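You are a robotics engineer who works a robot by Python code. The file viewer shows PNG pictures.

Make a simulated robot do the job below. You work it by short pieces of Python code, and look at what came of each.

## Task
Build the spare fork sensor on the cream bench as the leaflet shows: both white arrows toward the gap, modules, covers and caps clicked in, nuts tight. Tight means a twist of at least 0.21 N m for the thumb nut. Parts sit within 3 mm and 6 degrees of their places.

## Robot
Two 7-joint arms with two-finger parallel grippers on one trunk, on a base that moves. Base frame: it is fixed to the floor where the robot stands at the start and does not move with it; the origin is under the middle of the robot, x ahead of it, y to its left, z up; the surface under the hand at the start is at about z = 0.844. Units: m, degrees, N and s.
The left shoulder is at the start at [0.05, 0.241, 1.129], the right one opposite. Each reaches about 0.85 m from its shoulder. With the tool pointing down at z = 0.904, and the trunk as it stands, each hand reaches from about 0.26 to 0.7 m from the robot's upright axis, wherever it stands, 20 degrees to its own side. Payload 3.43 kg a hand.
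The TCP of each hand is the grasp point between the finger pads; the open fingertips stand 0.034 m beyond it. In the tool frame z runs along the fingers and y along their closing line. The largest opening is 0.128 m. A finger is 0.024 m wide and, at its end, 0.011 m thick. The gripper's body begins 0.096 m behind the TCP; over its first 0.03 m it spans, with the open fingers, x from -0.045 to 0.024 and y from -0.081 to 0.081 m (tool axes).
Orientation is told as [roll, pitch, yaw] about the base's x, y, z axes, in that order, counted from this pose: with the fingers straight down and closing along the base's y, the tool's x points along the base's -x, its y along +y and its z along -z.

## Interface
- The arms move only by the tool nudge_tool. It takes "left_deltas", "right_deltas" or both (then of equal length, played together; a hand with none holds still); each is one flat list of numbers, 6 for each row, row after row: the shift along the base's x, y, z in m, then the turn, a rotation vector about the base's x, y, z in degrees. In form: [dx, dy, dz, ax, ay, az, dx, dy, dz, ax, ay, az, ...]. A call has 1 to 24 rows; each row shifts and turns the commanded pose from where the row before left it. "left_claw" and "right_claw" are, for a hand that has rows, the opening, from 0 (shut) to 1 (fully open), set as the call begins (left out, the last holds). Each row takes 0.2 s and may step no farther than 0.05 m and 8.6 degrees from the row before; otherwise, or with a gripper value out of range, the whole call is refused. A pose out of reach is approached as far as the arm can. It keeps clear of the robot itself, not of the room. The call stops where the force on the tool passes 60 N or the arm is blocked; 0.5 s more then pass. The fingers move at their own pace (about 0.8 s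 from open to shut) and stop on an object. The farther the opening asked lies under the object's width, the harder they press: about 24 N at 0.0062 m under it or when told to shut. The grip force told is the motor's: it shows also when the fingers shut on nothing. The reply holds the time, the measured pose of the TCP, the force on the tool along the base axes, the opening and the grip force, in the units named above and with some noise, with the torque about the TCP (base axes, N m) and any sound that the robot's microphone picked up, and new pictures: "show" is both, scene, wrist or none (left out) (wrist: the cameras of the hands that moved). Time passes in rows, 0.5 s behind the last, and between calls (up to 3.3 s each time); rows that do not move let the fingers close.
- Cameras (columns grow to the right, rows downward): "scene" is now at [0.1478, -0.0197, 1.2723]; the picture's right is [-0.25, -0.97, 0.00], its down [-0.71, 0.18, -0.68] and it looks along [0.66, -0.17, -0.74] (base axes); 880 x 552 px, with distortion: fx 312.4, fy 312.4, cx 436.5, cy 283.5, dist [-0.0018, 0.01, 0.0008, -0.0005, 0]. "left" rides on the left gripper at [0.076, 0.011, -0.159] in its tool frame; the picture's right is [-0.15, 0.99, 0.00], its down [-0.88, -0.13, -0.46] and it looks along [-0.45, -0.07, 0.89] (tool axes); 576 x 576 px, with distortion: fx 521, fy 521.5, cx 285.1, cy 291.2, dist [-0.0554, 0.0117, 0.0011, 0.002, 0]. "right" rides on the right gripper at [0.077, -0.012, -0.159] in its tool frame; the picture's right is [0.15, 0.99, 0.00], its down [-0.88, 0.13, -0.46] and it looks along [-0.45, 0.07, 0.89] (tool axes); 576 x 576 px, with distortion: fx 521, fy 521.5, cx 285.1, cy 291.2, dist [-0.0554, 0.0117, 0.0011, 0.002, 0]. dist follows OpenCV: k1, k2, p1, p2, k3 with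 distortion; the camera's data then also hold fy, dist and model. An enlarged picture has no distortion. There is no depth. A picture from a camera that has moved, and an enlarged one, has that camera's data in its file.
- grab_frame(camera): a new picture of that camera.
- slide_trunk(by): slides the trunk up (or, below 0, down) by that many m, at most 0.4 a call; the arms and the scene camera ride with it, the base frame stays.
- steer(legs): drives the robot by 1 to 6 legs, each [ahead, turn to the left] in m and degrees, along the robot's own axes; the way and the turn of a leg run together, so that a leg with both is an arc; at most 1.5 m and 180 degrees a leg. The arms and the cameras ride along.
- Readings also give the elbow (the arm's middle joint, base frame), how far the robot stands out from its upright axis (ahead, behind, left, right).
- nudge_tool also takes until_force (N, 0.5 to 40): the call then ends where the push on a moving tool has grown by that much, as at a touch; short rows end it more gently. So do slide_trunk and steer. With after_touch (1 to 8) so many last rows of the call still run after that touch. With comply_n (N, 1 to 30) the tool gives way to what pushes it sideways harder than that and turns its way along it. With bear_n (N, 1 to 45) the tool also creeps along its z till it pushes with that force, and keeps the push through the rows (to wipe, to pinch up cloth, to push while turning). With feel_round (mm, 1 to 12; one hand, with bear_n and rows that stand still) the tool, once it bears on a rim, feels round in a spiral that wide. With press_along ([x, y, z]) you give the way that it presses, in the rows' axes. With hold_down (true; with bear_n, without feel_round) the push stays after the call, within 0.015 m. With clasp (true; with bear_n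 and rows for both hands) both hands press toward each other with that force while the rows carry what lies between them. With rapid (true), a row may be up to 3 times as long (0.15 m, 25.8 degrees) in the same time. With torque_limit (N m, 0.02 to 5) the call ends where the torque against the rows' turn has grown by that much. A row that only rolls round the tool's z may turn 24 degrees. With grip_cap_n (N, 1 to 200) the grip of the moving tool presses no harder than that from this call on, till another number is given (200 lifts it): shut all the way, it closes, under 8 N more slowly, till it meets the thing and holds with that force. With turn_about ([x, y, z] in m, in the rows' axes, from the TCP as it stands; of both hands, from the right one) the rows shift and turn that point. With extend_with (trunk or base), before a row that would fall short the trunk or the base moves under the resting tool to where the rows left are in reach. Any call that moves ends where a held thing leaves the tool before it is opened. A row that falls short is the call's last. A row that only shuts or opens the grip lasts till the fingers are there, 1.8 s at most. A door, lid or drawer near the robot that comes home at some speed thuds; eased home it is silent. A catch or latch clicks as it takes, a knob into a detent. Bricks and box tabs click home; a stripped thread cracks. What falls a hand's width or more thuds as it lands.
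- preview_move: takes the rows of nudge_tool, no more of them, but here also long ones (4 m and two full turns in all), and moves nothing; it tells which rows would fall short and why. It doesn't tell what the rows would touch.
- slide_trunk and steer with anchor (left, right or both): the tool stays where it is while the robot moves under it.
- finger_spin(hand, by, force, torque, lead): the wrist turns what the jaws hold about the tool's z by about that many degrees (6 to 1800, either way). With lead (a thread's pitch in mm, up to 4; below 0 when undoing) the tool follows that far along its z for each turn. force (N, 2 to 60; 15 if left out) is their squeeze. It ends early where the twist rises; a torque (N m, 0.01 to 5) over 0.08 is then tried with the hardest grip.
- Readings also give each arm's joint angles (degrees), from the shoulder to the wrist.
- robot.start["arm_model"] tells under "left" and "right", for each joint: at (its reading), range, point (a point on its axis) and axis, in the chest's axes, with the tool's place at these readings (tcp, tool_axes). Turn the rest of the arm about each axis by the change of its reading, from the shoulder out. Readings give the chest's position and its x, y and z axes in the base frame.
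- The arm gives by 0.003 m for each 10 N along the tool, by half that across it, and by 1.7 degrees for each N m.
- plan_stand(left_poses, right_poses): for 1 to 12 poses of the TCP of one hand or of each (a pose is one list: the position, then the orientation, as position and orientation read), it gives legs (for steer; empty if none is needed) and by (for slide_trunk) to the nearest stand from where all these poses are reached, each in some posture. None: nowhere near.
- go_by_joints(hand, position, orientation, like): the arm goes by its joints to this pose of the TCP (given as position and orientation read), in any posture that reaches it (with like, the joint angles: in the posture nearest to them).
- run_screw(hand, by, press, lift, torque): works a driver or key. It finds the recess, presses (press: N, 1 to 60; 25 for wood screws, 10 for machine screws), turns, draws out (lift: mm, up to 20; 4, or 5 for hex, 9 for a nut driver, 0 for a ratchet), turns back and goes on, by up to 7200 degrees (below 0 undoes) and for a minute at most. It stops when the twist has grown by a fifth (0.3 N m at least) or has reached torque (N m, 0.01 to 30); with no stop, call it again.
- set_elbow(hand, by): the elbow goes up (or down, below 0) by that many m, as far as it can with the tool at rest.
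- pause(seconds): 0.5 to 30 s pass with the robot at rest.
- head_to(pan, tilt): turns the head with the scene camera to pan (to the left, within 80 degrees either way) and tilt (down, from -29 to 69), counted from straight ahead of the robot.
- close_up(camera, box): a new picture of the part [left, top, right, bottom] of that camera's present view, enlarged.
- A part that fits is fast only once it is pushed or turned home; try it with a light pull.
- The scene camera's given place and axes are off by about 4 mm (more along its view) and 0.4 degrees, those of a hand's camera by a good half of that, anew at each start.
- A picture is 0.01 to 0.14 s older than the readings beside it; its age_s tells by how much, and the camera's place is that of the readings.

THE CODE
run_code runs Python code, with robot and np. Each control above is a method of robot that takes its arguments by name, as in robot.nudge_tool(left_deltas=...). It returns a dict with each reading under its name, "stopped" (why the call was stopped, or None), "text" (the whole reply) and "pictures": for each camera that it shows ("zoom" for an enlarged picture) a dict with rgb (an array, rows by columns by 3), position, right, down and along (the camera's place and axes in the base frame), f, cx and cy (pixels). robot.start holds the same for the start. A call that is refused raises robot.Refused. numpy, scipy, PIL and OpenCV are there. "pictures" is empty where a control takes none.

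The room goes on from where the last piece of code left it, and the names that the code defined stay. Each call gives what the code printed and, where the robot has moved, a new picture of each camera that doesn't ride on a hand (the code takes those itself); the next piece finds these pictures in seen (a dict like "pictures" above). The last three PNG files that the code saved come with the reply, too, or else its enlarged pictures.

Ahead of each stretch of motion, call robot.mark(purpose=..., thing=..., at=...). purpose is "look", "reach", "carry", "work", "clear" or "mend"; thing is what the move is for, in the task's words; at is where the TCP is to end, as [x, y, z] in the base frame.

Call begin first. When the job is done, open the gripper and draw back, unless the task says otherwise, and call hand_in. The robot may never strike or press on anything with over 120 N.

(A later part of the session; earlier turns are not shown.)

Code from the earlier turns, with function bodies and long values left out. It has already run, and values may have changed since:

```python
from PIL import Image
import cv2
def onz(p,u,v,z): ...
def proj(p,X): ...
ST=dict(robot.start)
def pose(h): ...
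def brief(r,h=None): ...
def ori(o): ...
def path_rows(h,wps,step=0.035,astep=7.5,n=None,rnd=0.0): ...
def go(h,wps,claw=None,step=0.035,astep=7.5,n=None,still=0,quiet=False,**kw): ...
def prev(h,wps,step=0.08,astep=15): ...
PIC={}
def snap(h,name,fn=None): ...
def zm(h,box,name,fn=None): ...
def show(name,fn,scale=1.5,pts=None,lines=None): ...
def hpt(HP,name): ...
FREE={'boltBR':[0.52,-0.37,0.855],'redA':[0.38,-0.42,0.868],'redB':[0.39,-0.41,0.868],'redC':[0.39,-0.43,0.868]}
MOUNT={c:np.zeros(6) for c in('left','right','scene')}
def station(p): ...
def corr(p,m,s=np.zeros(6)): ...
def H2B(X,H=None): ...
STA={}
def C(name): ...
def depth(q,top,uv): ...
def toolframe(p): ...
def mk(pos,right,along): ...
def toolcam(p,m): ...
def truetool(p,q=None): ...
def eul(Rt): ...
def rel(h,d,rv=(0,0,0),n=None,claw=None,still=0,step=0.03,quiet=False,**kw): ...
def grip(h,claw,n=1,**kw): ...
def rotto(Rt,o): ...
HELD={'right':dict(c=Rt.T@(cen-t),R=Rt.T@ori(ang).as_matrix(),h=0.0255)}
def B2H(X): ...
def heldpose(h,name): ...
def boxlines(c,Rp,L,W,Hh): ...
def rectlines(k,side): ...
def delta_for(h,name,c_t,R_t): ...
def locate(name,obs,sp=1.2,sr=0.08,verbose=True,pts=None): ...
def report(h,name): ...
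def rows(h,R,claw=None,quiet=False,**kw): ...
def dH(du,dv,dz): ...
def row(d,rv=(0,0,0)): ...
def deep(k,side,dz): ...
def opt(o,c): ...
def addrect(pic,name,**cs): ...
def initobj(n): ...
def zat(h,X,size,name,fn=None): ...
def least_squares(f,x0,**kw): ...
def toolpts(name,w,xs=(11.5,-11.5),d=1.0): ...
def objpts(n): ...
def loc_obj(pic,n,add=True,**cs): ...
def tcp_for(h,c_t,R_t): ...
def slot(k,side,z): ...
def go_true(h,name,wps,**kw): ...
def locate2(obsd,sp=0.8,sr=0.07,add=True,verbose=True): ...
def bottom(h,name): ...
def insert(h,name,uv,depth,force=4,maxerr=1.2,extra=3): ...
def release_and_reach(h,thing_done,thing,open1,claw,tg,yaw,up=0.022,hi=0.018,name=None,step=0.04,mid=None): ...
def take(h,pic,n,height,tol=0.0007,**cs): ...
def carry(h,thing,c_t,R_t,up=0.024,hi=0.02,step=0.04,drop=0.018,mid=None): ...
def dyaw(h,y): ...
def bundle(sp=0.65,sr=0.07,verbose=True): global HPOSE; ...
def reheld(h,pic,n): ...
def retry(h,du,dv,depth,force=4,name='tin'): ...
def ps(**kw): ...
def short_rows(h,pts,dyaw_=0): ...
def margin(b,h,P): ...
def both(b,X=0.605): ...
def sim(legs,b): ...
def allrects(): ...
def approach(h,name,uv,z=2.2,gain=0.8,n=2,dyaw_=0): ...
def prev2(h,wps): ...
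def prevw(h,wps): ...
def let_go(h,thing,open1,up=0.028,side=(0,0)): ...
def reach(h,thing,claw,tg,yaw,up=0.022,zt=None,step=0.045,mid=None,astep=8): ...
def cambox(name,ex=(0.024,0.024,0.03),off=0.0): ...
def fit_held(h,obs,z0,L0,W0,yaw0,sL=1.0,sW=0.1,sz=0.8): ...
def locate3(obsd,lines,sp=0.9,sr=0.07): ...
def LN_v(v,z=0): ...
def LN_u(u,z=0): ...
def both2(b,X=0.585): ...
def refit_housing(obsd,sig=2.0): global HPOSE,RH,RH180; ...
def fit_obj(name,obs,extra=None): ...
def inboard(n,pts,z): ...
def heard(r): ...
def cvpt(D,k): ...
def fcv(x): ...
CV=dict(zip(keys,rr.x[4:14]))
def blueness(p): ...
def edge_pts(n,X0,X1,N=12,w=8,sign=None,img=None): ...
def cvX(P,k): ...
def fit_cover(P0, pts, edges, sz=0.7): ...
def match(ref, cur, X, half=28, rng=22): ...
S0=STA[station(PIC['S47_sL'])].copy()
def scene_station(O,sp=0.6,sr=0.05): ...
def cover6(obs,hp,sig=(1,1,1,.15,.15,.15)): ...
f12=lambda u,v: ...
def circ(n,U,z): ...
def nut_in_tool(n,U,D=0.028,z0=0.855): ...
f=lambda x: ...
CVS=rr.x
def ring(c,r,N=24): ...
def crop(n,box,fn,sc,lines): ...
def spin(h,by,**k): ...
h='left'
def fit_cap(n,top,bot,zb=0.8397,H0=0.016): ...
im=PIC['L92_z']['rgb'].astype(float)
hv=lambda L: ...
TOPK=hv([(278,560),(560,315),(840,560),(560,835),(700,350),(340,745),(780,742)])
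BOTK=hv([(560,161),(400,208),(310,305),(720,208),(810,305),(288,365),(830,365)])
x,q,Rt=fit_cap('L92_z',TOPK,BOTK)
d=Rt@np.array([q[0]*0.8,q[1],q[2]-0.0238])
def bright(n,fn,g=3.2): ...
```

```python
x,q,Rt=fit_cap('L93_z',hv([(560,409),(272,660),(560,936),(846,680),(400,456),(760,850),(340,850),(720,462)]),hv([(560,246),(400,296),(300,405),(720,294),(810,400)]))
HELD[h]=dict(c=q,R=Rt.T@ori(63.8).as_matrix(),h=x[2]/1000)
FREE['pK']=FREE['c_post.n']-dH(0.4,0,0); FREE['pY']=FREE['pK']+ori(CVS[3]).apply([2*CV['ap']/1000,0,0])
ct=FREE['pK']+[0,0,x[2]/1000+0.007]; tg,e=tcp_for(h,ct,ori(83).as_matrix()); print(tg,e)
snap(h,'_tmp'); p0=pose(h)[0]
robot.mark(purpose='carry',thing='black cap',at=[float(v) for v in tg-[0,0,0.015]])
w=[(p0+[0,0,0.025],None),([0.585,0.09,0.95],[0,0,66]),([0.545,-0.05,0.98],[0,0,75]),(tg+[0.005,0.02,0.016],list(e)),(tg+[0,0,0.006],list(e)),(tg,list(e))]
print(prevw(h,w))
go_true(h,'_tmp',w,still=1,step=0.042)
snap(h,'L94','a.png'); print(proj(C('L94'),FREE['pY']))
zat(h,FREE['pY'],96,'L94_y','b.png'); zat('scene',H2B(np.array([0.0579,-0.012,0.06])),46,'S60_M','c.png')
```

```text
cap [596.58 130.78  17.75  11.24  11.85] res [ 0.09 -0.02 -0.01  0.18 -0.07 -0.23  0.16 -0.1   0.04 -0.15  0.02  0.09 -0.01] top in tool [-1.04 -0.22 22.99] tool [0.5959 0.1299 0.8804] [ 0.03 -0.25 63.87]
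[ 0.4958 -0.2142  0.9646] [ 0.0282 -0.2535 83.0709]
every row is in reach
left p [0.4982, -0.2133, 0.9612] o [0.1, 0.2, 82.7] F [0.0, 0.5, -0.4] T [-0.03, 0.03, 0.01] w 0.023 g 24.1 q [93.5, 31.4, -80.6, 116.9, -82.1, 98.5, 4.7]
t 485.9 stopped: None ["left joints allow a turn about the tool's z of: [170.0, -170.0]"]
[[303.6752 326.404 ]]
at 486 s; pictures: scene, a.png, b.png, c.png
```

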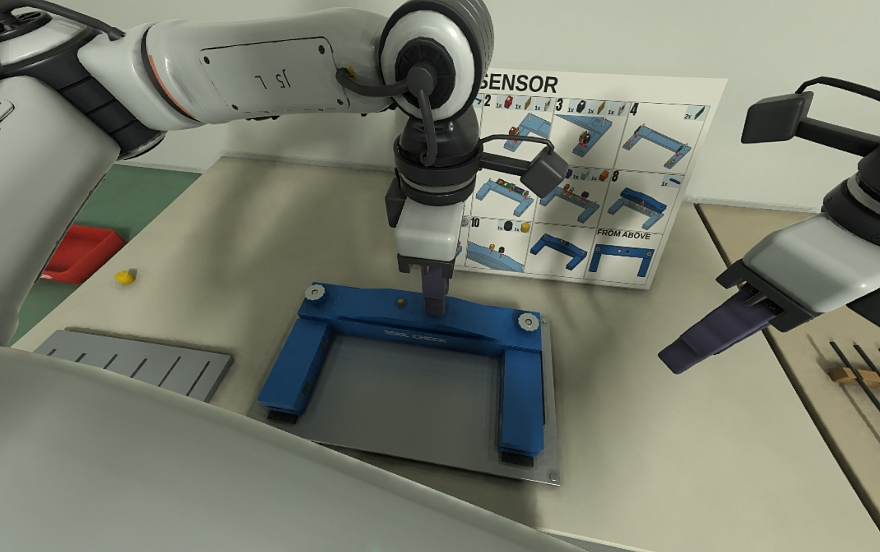

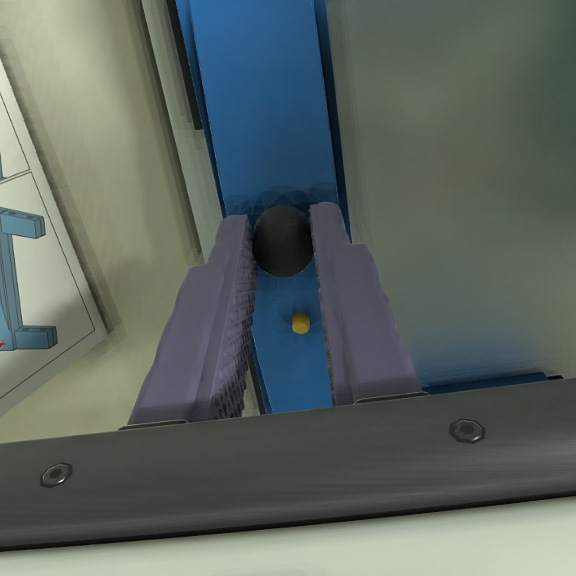

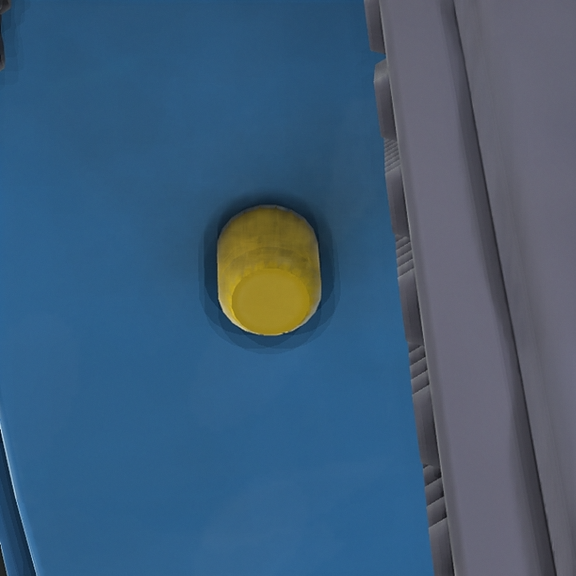

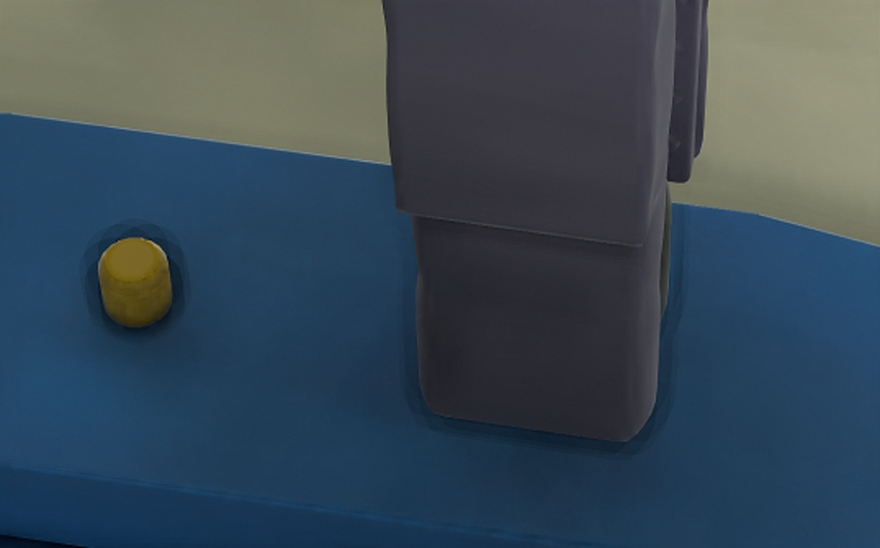

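```python
CVL=np.r_[(FREE['pK']+FREE['pY'])[:2]*500,FREE['pK'][2]*1000-CV['Hr']-CV['Hp'],CVS[3]]
def loc_cover(full,pts,a0,a1,sp=1.2,sr=0.1):
    E=[(s,edge_pts(full,cvX(CVL,[a0,s*CV['Wc'],0]),cvX(CVL,[a1,s*CV['Wc'],0]),N=14,w=7)) for s in (1,-1)]
    def f(s):
        r=[(proj(corr(PIC[n],MOUNT['left'],s),FREE[k])[0]-uv)/0.8 for n,k,uv in pts]; p=corr(PIC[full],MOUNT['left'],s)
        for sg,U in E: r.append([(ori(CVL[3]).inv().apply(onz(p,*u,CVL[2]/1000)*1000-CVL[:3])[1]-sg*CV['Wc'])/0.2 for u in U])
        return np.r_[np.concatenate(r),s/np.r_[sp,sp,sp,sr,sr,2*sr]]
    r=least_squares(f,np.zeros(6),loss='soft_l1'); STA[station(PIC[full])]=r.x; print('station',r.x.round(2),r.fun[:-6].round(1))
loc_cover('L94',[('L94_y','pY',(270,301))],-95,-50)
b=bottom(h,'L94'); print('cap bottom minus post top',(b-B2H(FREE['pK'])*1000).round(2)); report(h,'L94')
t,Rt=truetool(PIC['L94'])
STA[station(PIC['S60_M'])]=S0.copy(); scene_station({'S60_M':{'pY':(131,260)}},sp=1,sr=0.05)
L=[(t+Rt@np.array([sx*0.012,0.0225,0.02]),t+Rt@np.array([sx*0.012,0.0225,0.034])) for sx in (-1,1)]+[(t+Rt@np.array([-0.012,0.0225,0.034]),t+Rt@np.array([0.012,0.0225,0.034]))]
c_,Rp_,_,_=heldpose(h,'L94')
show(C('S60_M'),'a.png',1.3,lines=L+ring(c_-[0,0,0.0005],0.0119)+ring(c_-[0,0,0.0175],0.0119))
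```

```text
station [-1.91 -0.95  0.89 -0.01  0.04 -0.25] [-0.2 -0.  -0.2  0.2  0.1  0.3  0.3 -0.3 -0.5 -0.3 -0.4 -0.1 -0.1  0.1 -0.1 -0.3 -3.8  0.5 -3.9  0.3  0.5  0.3 14.7  0.  13.5 -0.8 -0.5 -0.2 -0.
  0.3]
cap bottom minus post top [ 0.58 -1.22  5.56]
tool [ 0.4962 -0.2152  0.9632] [ 0.05  0.16 82.49] | bottom in H [ 57.91 -25.49  60.92] rot in H [ 0.02  0.41 89.4 ]
scene station [-0.82  0.72 -0.2  -0.04 -0.05 -0.05] [ 0. -0.]
at 486 s; pictures: a.png
```

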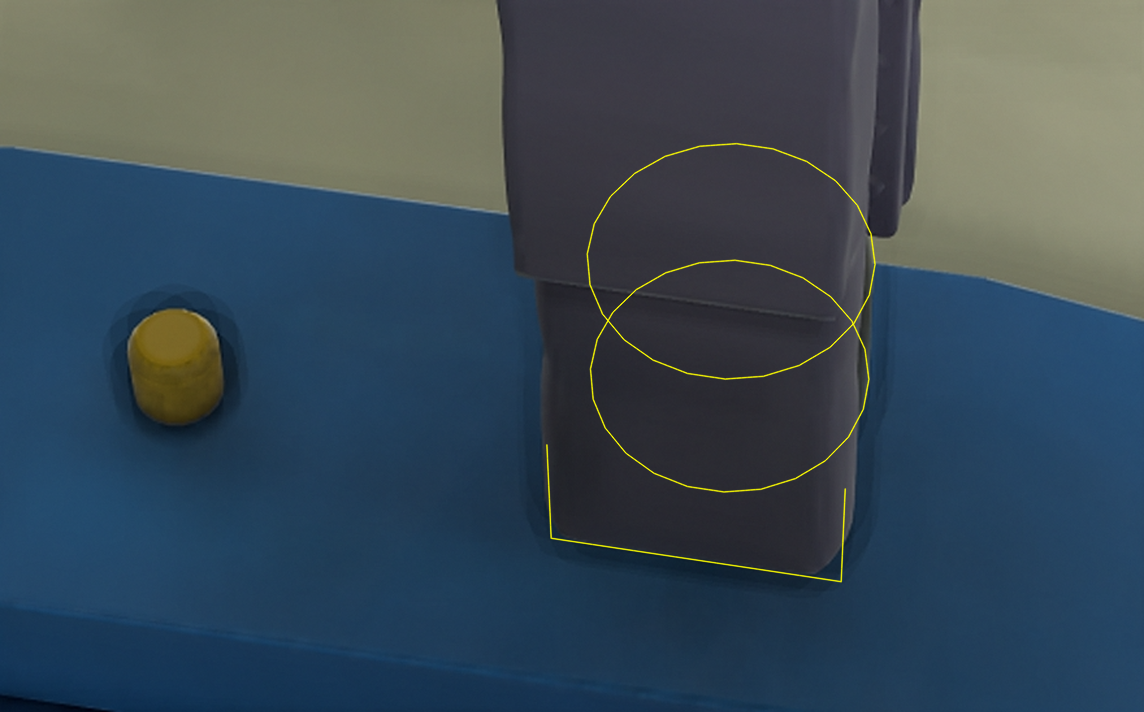

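```python
robot.mark(purpose='carry',thing='black cap',at=[float(v) for v in tg-[0,0,0.015]])
rel(h,dH(-0.5,1.0,-3.3),n=2,still=1)
snap(h,'L95'); zat(h,FREE['pY'],96,'L95_y','a.png'); zat('scene',H2B(np.array([0.0579,-0.012,0.06])),46,'S61_M','b.png')
```

```text
left p [0.4965, -0.2138, 0.9587] o [0.1, 0.1, 83.2] F [0.9, 0.1, -0.2] T [0.02, 0.0, 0.02] w 0.023 g 23.9 q [93.2, 31.5, -80.8, 117.3, -82.5, 98.3, 5.4]
t 486.7 stopped: None ["left joints allow a turn about the tool's z of: [170.0, -170.0]"]
at 487 s; pictures: scene, a.png, b.png
```

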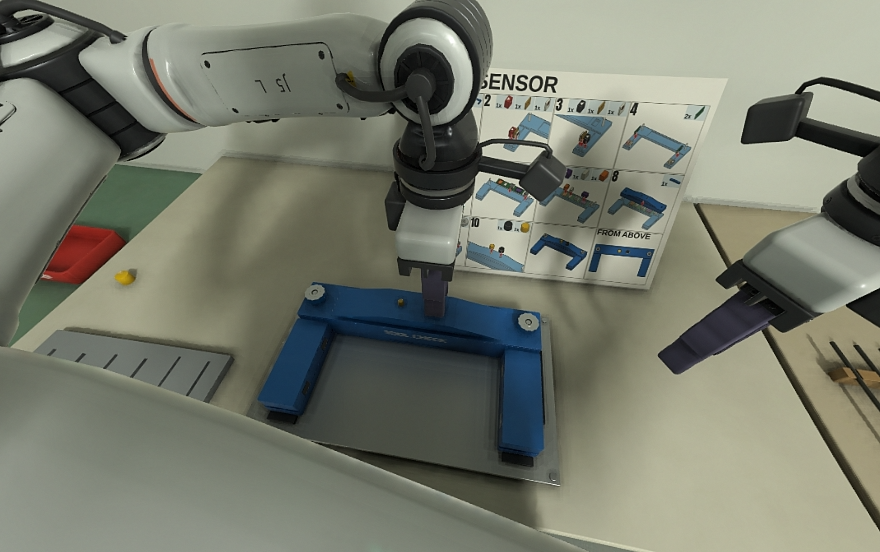

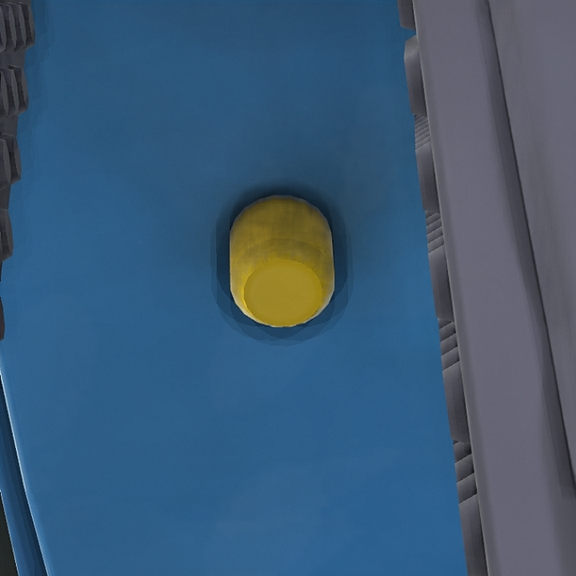

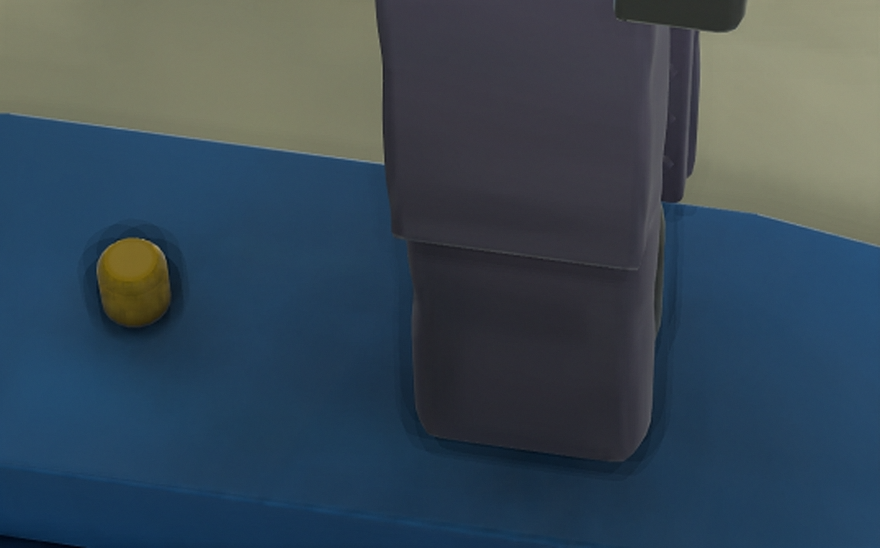

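```python
loc_cover('L95',[('L95_y','pY',(283,293))],-95,-50)
b=bottom(h,'L95'); e=B2H(FREE['pK'])*1000-b; print('post top minus cap bottom',e.round(2))
if np.abs(e[:2]).max()<1.2:
    p0=toolframe(PIC['L95'])[0]
    robot.mark(purpose='work',thing='black cap',at=[float(v) for v in pose(h)[0]-[0,0,0.0105]])
    r=rows(h,[row(dH(e[0]*0.8,e[1]*0.8,-0.7))]+[row(dH(0,0,-2))]*10,until_force=8); print(heard(r))
    p=snap(h,'L96','a.png'); print(((toolframe(p)[0]-p0)*1000).round(2)); zm(h,[235,175,355,375],'L96_z','b.png'); zat('scene',H2B(np.array([0.0579,-0.012,0.06])),46,'S62_M','c.png')
```

```text
station [-1.   -1.12  1.44 -0.02  0.04 -0.31] [-0.3 -0.  -0.1 -0.3  0.3 -0.2  0.2  0.3  0.1 -0.5 -0.6 -0.3 -0.3  0.1 -0.  -0.2 -0.4  0.8 -0.1 -0.1 -0.3 15.2  0.3 14.1 -0.6 -0.3 -0.1 -0.5 -0.2
  0. ]
post top minus cap bottom [ 0.33  0.73 -2.84]
left p [0.4961, -0.2125, 0.9496] o [0.1, 0.0, 83.2] F [1.3, -0.6, -1.8] T [0.04, -0.03, 0.0] w 0.023 g 23.4 q [92.1, 31.7, -81.7, 117.7, -83.9, 97.5, 5.4]
t 489.1 stopped: stopped in row 10 (left hand): the force on the tool changed by as much as was asked; the commanded pose now lies on the row's line, as far along as the tool got ["left joints allow a turn about the tool's z of: [170.0, -170.0]", 'heard: snap', "stopped in row 10 (left hand): the force on the tool changed by as much as was asked; the commanded pose now lies on the row's line, as far along as the tool got"]
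['heard: snap']
[  0.5   -0.87 -10.05]
at 489 s; pictures: scene, a.png, b.png, c.png
```

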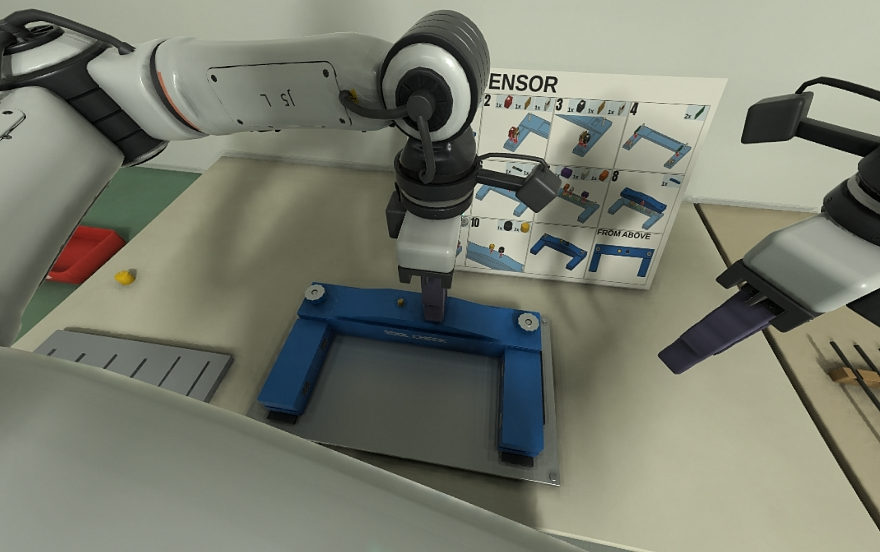

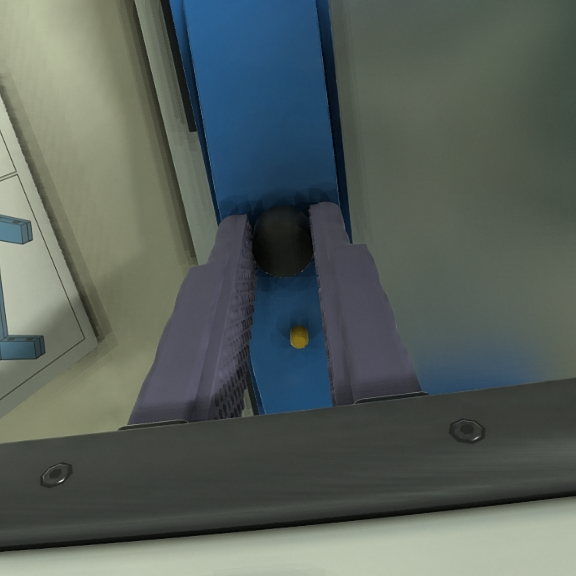

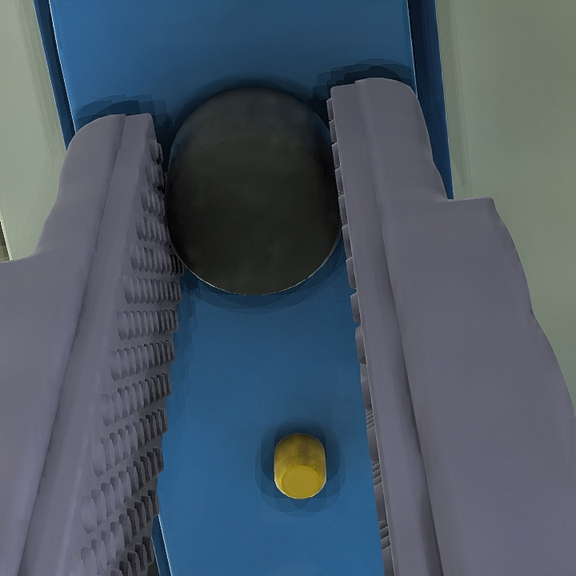

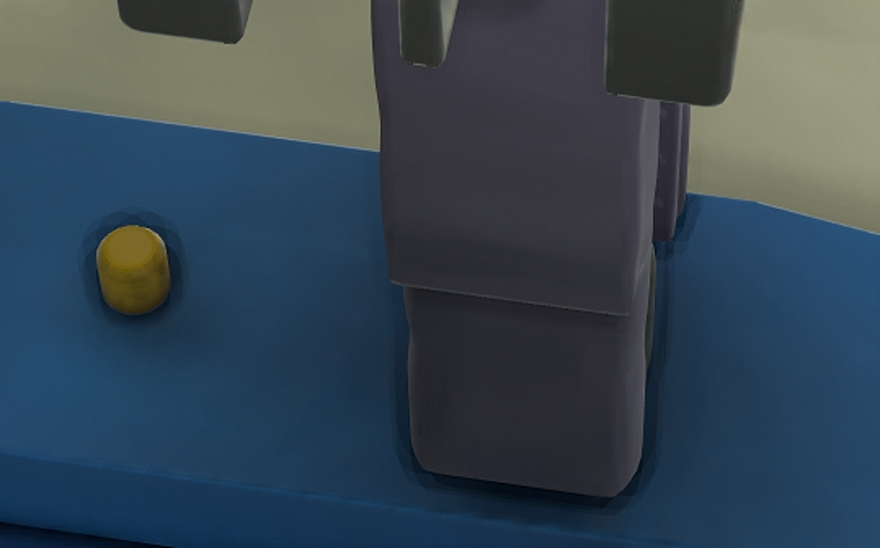

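```python
def meanF(r,h): return r.get(h+'_mean force', r.get(h+'_mean_force'))
robot.mark(purpose='work',thing='black cap',at=[float(v) for v in pose(h)[0]+[0,0,0.001]])
r=rows(h,[row([0,0,0.0012]),row([0,0,0]),row([0,0,0]),row([0,0,0])],until_force=3.5); print(heard(r),meanF(r,h))
zm(h,[235,175,355,375],'L97_z','a.png')
g=lambda n:cv2.cvtColor(PIC[n]['rgb'],cv2.COLOR_RGB2GRAY)[400:540,240:360].astype(np.float32)
print('post shift px',cv2.phaseCorrelate(g('L96_z'),g('L97_z')))
```

```text
left p [0.4961, -0.2125, 0.9496] o [0.1, 0.1, 83.1] F [-0.8, 0.4, -0.4] T [0.07, 0.0, -0.03] w 0.023 g 23.8 q [92.0, 31.7, -81.7, 117.7, -84.0, 97.5, 5.3]
t 490.2 stopped: stopped in row 3 (left hand): the force on the tool changed by as much as was asked; the commanded pose now lies on the row's line, as far along as the tool got ["left joints allow a turn about the tool's z of: [170.0, -170.0]", "stopped in row 3 (left hand): the force on the tool changed by as much as was asked; the commanded pose now lies on the row's line, as far along as the tool got"]
[] [0.15, -0.77, -5.97]
post shift px ((0.030550918322518328, -0.04074897540199629), 0.9486490472599313)
at 490 s; pictures: scene, a.png
```

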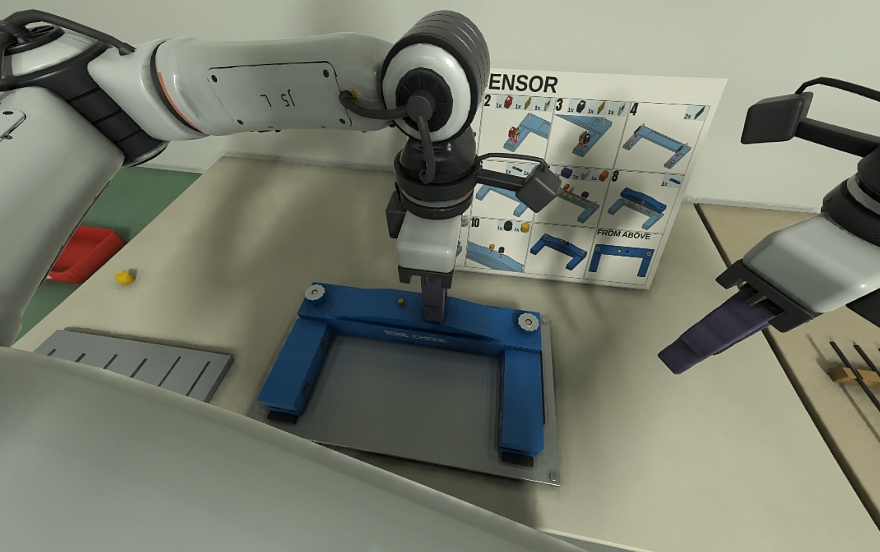

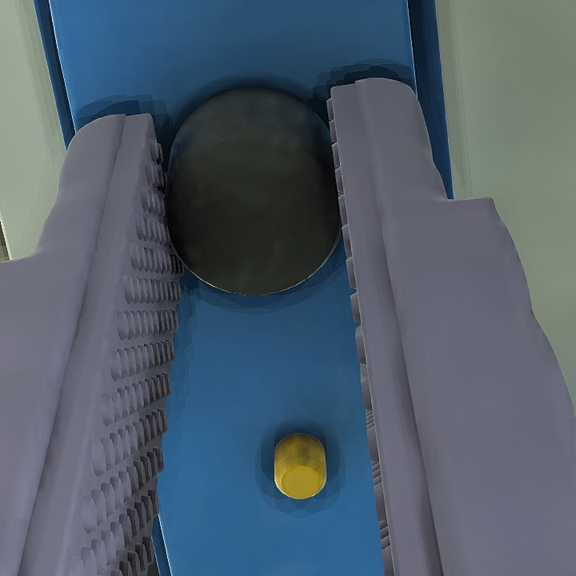

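```python
tg=np.array([0.578,0.3157,0.883])
w=[([0.502,-0.17,0.982],None),([0.53,0.0,0.978],83),([0.57,0.28,0.93],83),(tg+[0,0,0.018],83),(tg,83)]
print(prevw(h,w))
let_go(h,'black cap',0.27,up=0.024)
snap(h,'L98','b.png'); zm(h,[215,165,355,345],'L98_z')
robot.mark(purpose='reach',thing='yellow cap',at=[float(v) for v in tg])
go_true(h,'L98',w,claw=0.27,step=0.045,still=1)
print(ST['left_elbow'])
snap(h,'L99'); zm(h,[225,180,345,300],'L99_z','a.png'); zat('scene',H2B(np.array([0.0579,0,0.055])),46,'S63_M','c.png')
```

```text
every row is in reach
left p [0.5778, 0.3175, 0.8834] o [0.1, 0.1, 83.1] F [0.4, 0.8, 0.3] T [0.04, 0.01, 0.0] w 0.0348 g 0.0 q [79.6, 102.0, -83.9, 90.9, -87.9, 85.9, -92.2]
t 495.0 stopped: None ["left joints allow a turn about the tool's z of: [80.0, -260.0]"]
[0.2777, 0.3213, 1.1388]
at 495 s; pictures: scene, b.png, a.png, c.png
```

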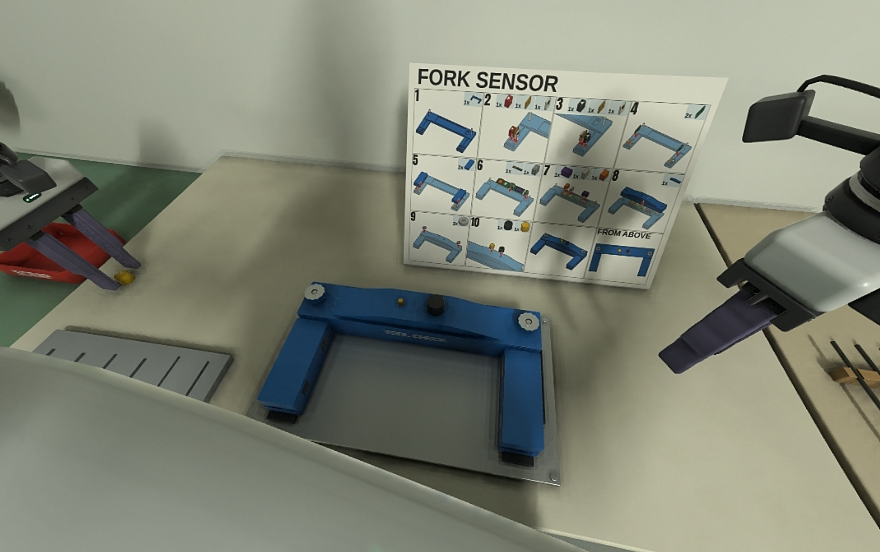

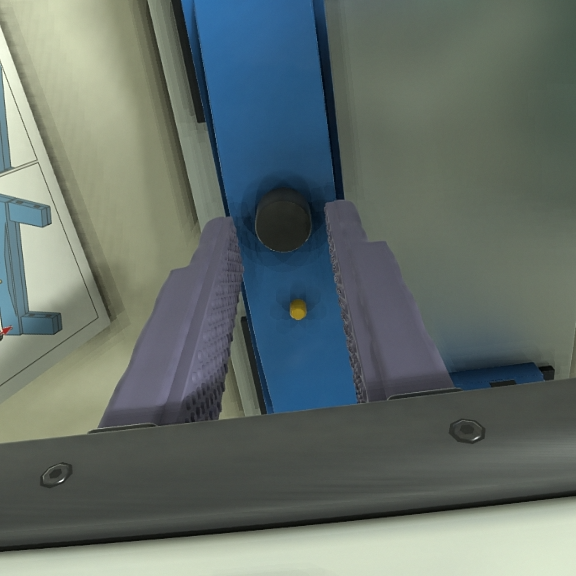

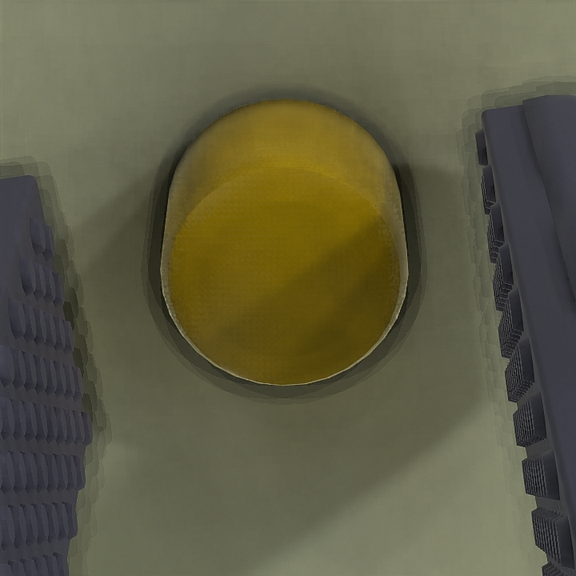

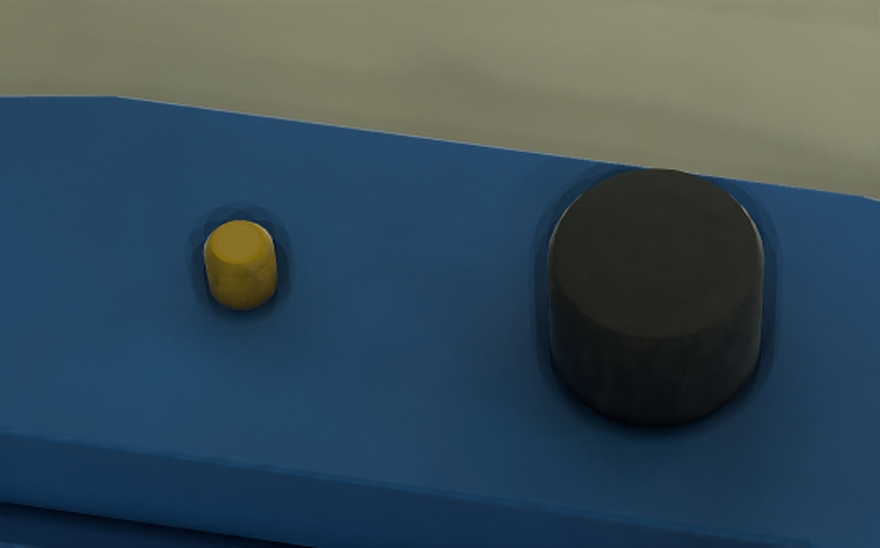

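```python
x,q,Rt=fit_cap('L99_z',[(168,277),(285,167),(401,277),(285,384),(203,199),(367,199),(205,356),(365,355)],[(283,100),(225,114),(343,114),(184,154),(384,152),(171,185),(397,183)])
show(C('L99_z'),'b.png',1.5,lines=ring(np.r_[x[:2]/1000,0.8397+x[2]/1000],x[3]/1000,48)+ring(np.r_[x[:2]/1000,0.8397],x[4]/1000,48))
d=Rt@np.array([q[0]*0.6,q[1]*0.8,q[2]-0.0245])
robot.mark(purpose='reach',thing='yellow cap',at=[float(v) for v in pose(h)[0]+d])
rel(h,d,n=2,still=0,claw=0.21,quiet=True)
grip(h,0)
zm(h,[225,180,345,300],'L100_z','a.png')
```

```text
cap [576.39 315.76  15.25   9.29   9.9 ] res [ 0.02  0.01 -0.01 -0.06 -0.03 -0.01  0.05  0.02 -0.06  0.05  0.02 -0.02  0.03 -0.01 -0.01] top in tool [ 2.32  0.83 27.36] tool [0.5776 0.318  0.8823] [ 0.15  0.05 83.22]
left p [0.5781, 0.3166, 0.8798] o [0.1, 0.1, 83.1] F [0.3, 0.6, 1.3] T [0.0, 0.01, 0.0] w 0.0187 g 24.3 q [79.3, 101.9, -84.2, 91.3, -87.9, 85.3, -91.8]
t 496.2 stopped: None ["left joints allow a turn about the tool's z of: [80.0, -260.0]"]
at 496 s; pictures: scene, b.png, a.png
```

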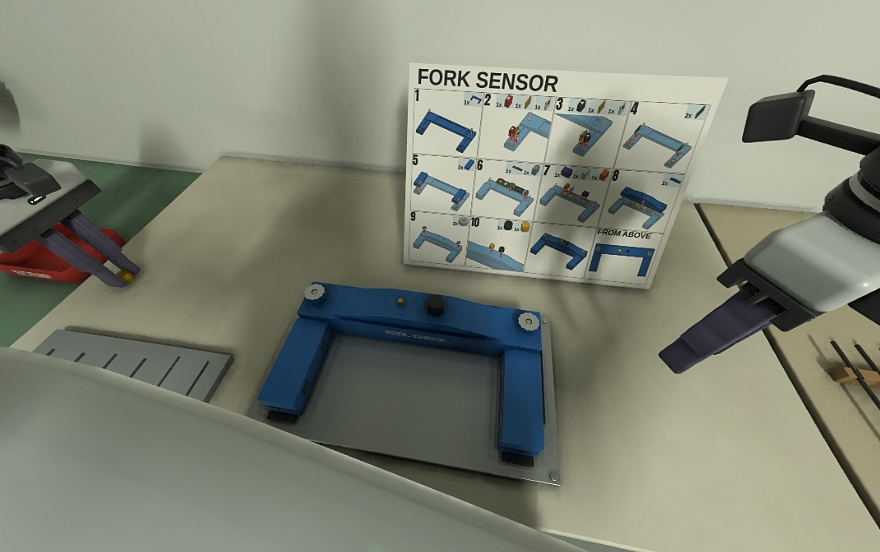

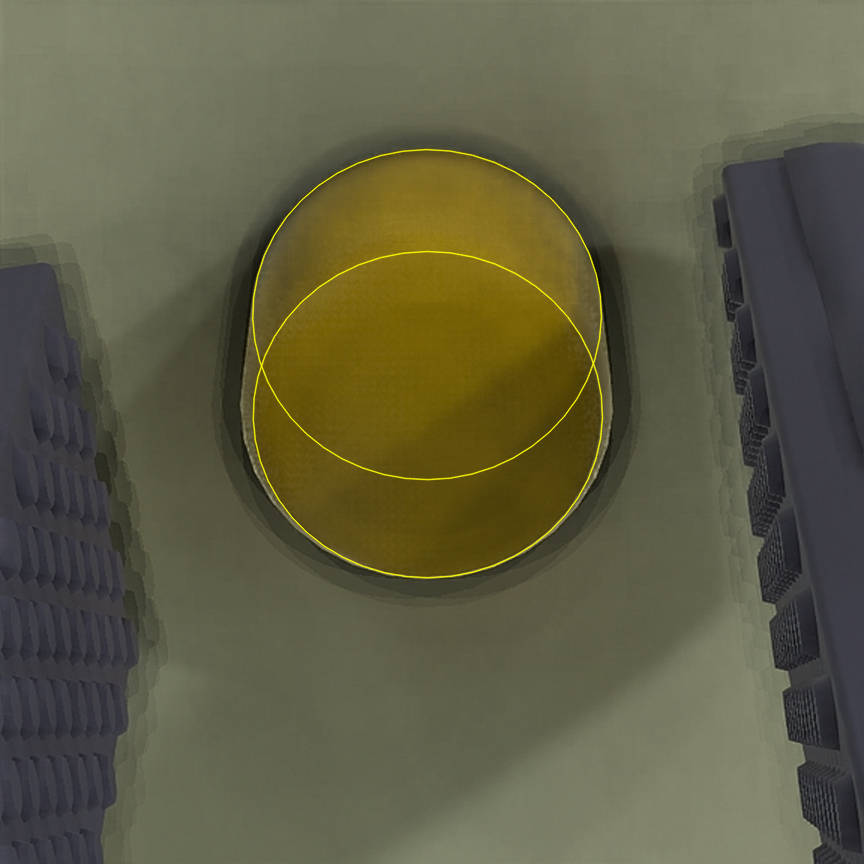

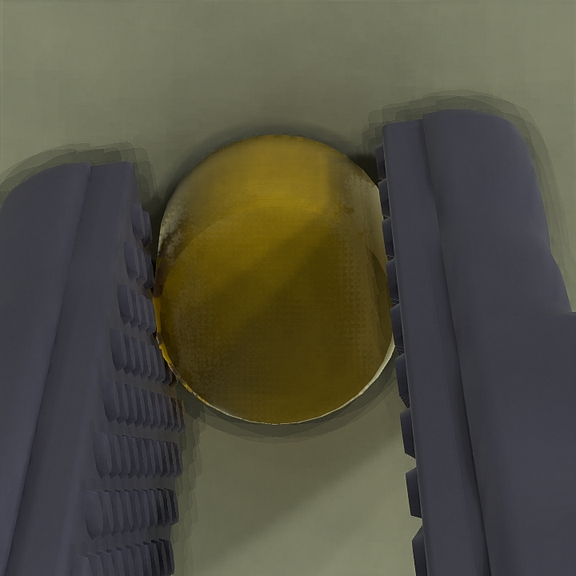

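```python
x,q,Rt=fit_cap('L100_z',[(158,315),(276,204),(394,315),(276,423),(195,395),(357,394)],[(275,135),(216,150),(336,150),(175,190),(377,189),(162,222)])
HELD[h]=dict(c=q,R=Rt.T@ori(83.1).as_matrix(),h=x[2]/1000)
STA[station(PIC['S63_M'])]=S0.copy(); scene_station({'S63_M':{'pY':(238,242)}},sp=1,sr=0.05)
zk=FREE['pK'][2]-CV['Hp']/1000+0.0176
ck,rk,_=circ('S63_M',[(555,250),(657,169),(758,256),(657,337),(585,310),(728,316)],zk); print('black cap top minus post top',((B2H(ck)-B2H(FREE['pK']))*1000).round(2),rk)
ct=FREE['pY']+[0,0,x[2]/1000+0.008]; tg,e=tcp_for(h,ct,ori(83).as_matrix()); print(tg,e)
snap(h,'_tmp'); p0=pose(h)[0]
robot.mark(purpose='carry',thing='yellow cap',at=[float(v) for v in tg-[0,0,0.016]])
w=[(p0+[0,0,0.025],None),([0.572,0.27,0.945],None),([0.535,0.02,0.978],None),(tg+[0.004,0.022,0.016],list(e)),(tg+[0,0,0.006],list(e)),(tg,list(e))]
go_true(h,'_tmp',w,still=1,step=0.045)
snap(h,'L101','a.png'); zat(h,ck,110,'L101_k'); bright('L101_k','b.png',2); zat('scene',H2B(np.array([0.0579,0.0,0.06])),50,'S64_M','c.png')
```

```text
cap [578.14 315.23  15.32   9.41   9.9 ] res [-0.04  0.02 -0.02 -0.05  0.08  0.01 -0.03  0.02  0.02 -0.02  0.01 -0.  ] top in tool [ 0.03 -0.23 25.32] tool [0.578  0.3153 0.8803] [ 0.08  0.03 83.16]
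scene station [-0.86  0.86 -0.21 -0.04 -0.05 -0.05] [ 0. -0.]
black cap top minus post top [0.2  0.01 9.53] 0.011188623184645268
[ 0.5018 -0.1652  0.9655] [ 0.077   0.0299 83.0569]
left p [0.5024, -0.1648, 0.965] o [0.1, 0.1, 83.1] F [-0.4, -0.3, 0.4] T [-0.01, 0.01, -0.01] w 0.0187 g 23.6 q [92.0, 40.8, -78.0, 122.6, -81.4, 100.3, 1.6]
t 499.8 stopped: None ["left joints allow a turn about the tool's z of: [170.0, -170.0]"]
at 500 s; pictures: scene, a.png, b.png, c.png
```

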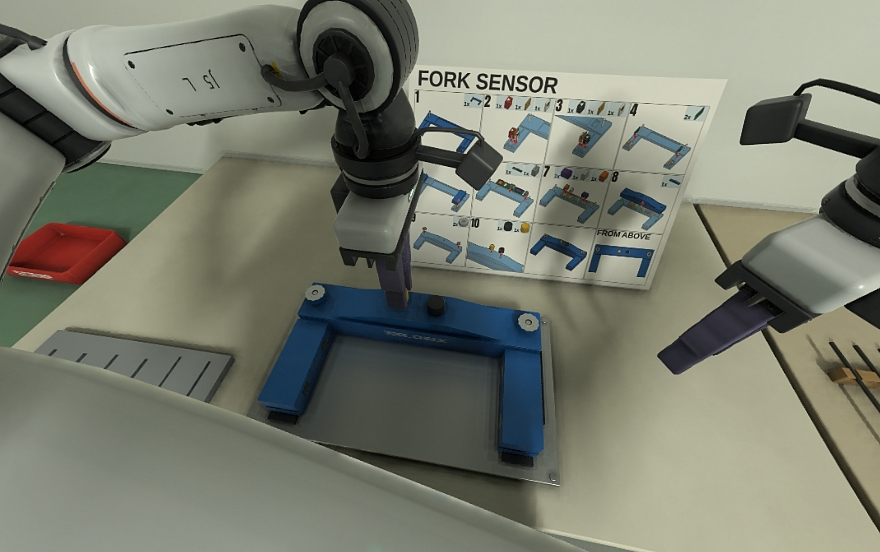

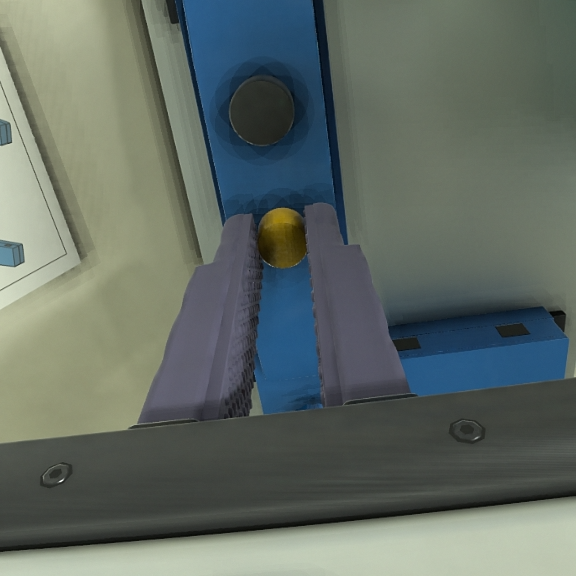

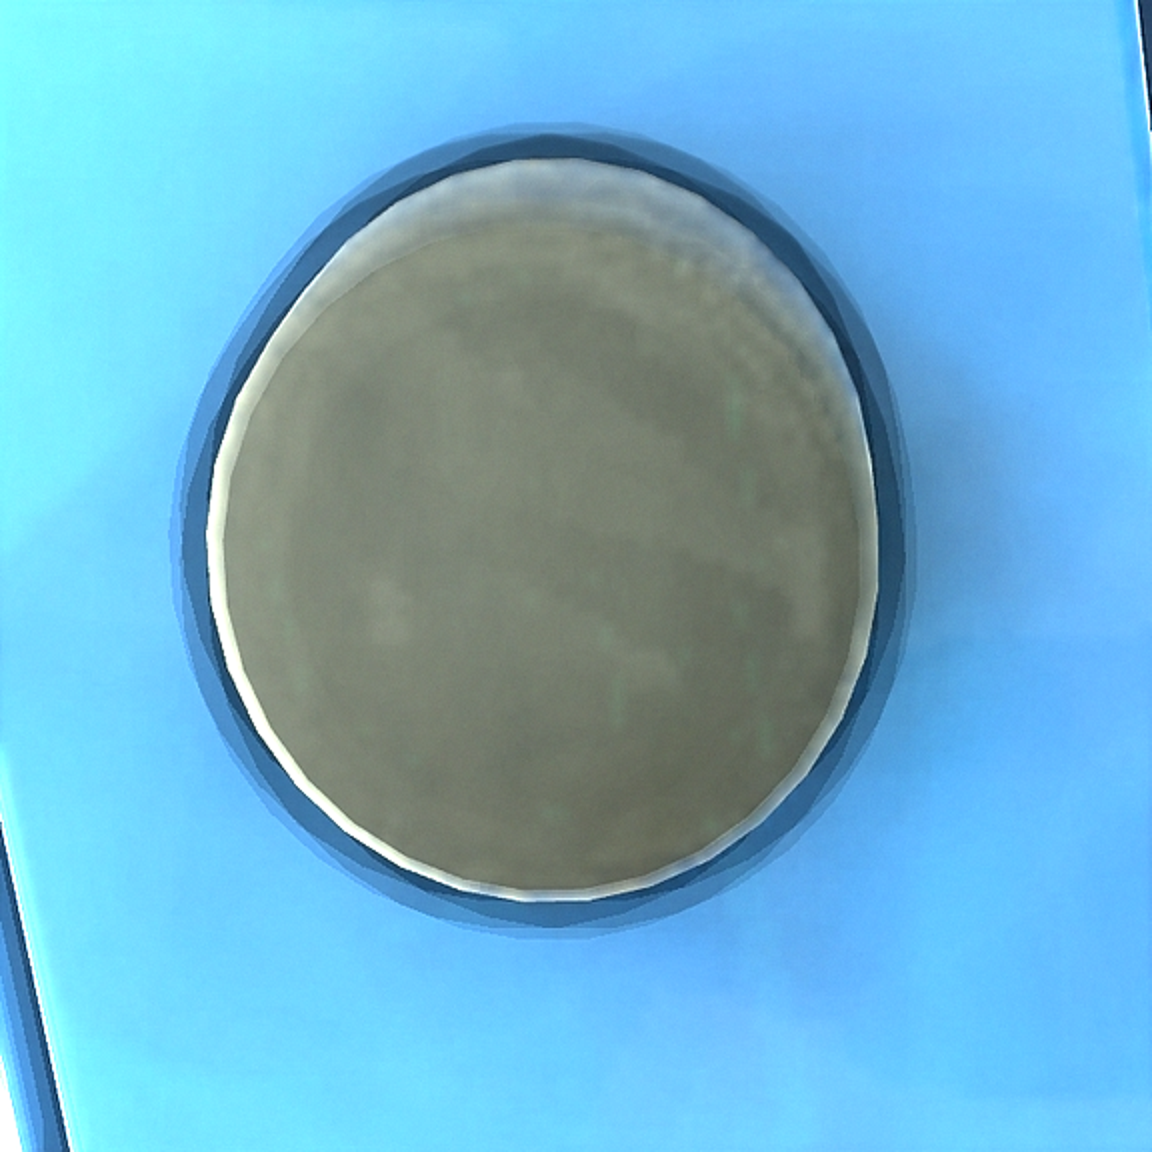

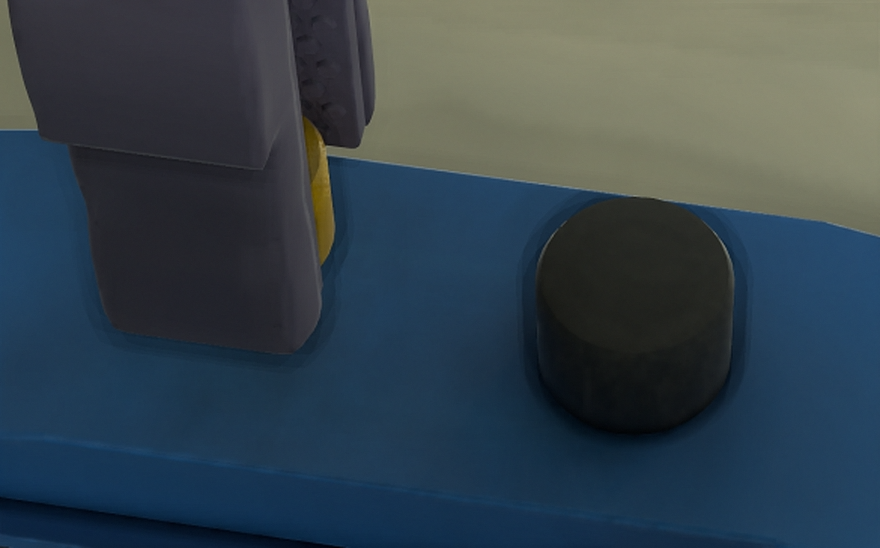

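```python
FREE['kcap']=ck
loc_cover('L101',[('L101_k','kcap',(271,277.3))],-50,-5)
b=bottom(h,'L101'); e=B2H(FREE['pY'])*1000-b; print('post top minus cap bottom',e.round(2)); report(h,'L101')
STA[station(PIC['S64_M'])]=S0.copy(); scene_station({'S64_M':{'kcap':(635.5,275)}},sp=1,sr=0.05)
c_,Rp_,_,_=heldpose(h,'L101')
show(C('S64_M'),'a.png',1.3,lines=ring(c_-[0,0,0.0005],0.0099)+ring(c_-[0,0,0.015],0.0099))
robot.mark(purpose='carry',thing='yellow cap',at=[float(v) for v in tg-[0,0,0.016]])
rel(h,dH(e[0]*0.85,e[1]*0.85,e[2]+2.4),n=2,still=1)
snap(h,'L102'); zat(h,ck,110,'L102_k'); bright('L102_k','b.png',2)
```

```text
station [-0.32  1.01  1.35  0.04  0.31 -0.19] [-1.2  0.2 -0.4 -0.3  0.1 -0.  -0.3 -0.4  0.1 -0.1  0.2  0.2 -0.3 -0.  -0.2 -0.3 -0.5  0.1 -0.8 -0.4 -0.3  0.2 -0.1  0.3 -0.1  0.3  0.2 -0.3  0.1
  0.2]
post top minus cap bottom [ 0.64  0.85 -8.86]
tool [ 0.5013 -0.166   0.9664] [ 0.42  0.08 83.04] | bottom in H [56.74 23.04 64.22] rot in H [ 0.34  0.05 89.96]
scene station [-0.73  0.79 -0.08 -0.04 -0.06 -0.05] [ 0. -0.]
left p [0.5022, -0.1637, 0.9574] o [0.1, 0.1, 83.1] F [-0.2, -0.1, 0.0] T [0.02, 0.03, 0.04] w 0.0187 g 24.2 q [91.2, 41.1, -78.5, 123.0, -82.4, 99.8, 1.5]
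t 500.4 stopped: None ["left joints allow a turn about the tool's z of: [170.0, -170.0]"]
at 500 s; pictures: scene, a.png, b.png
```

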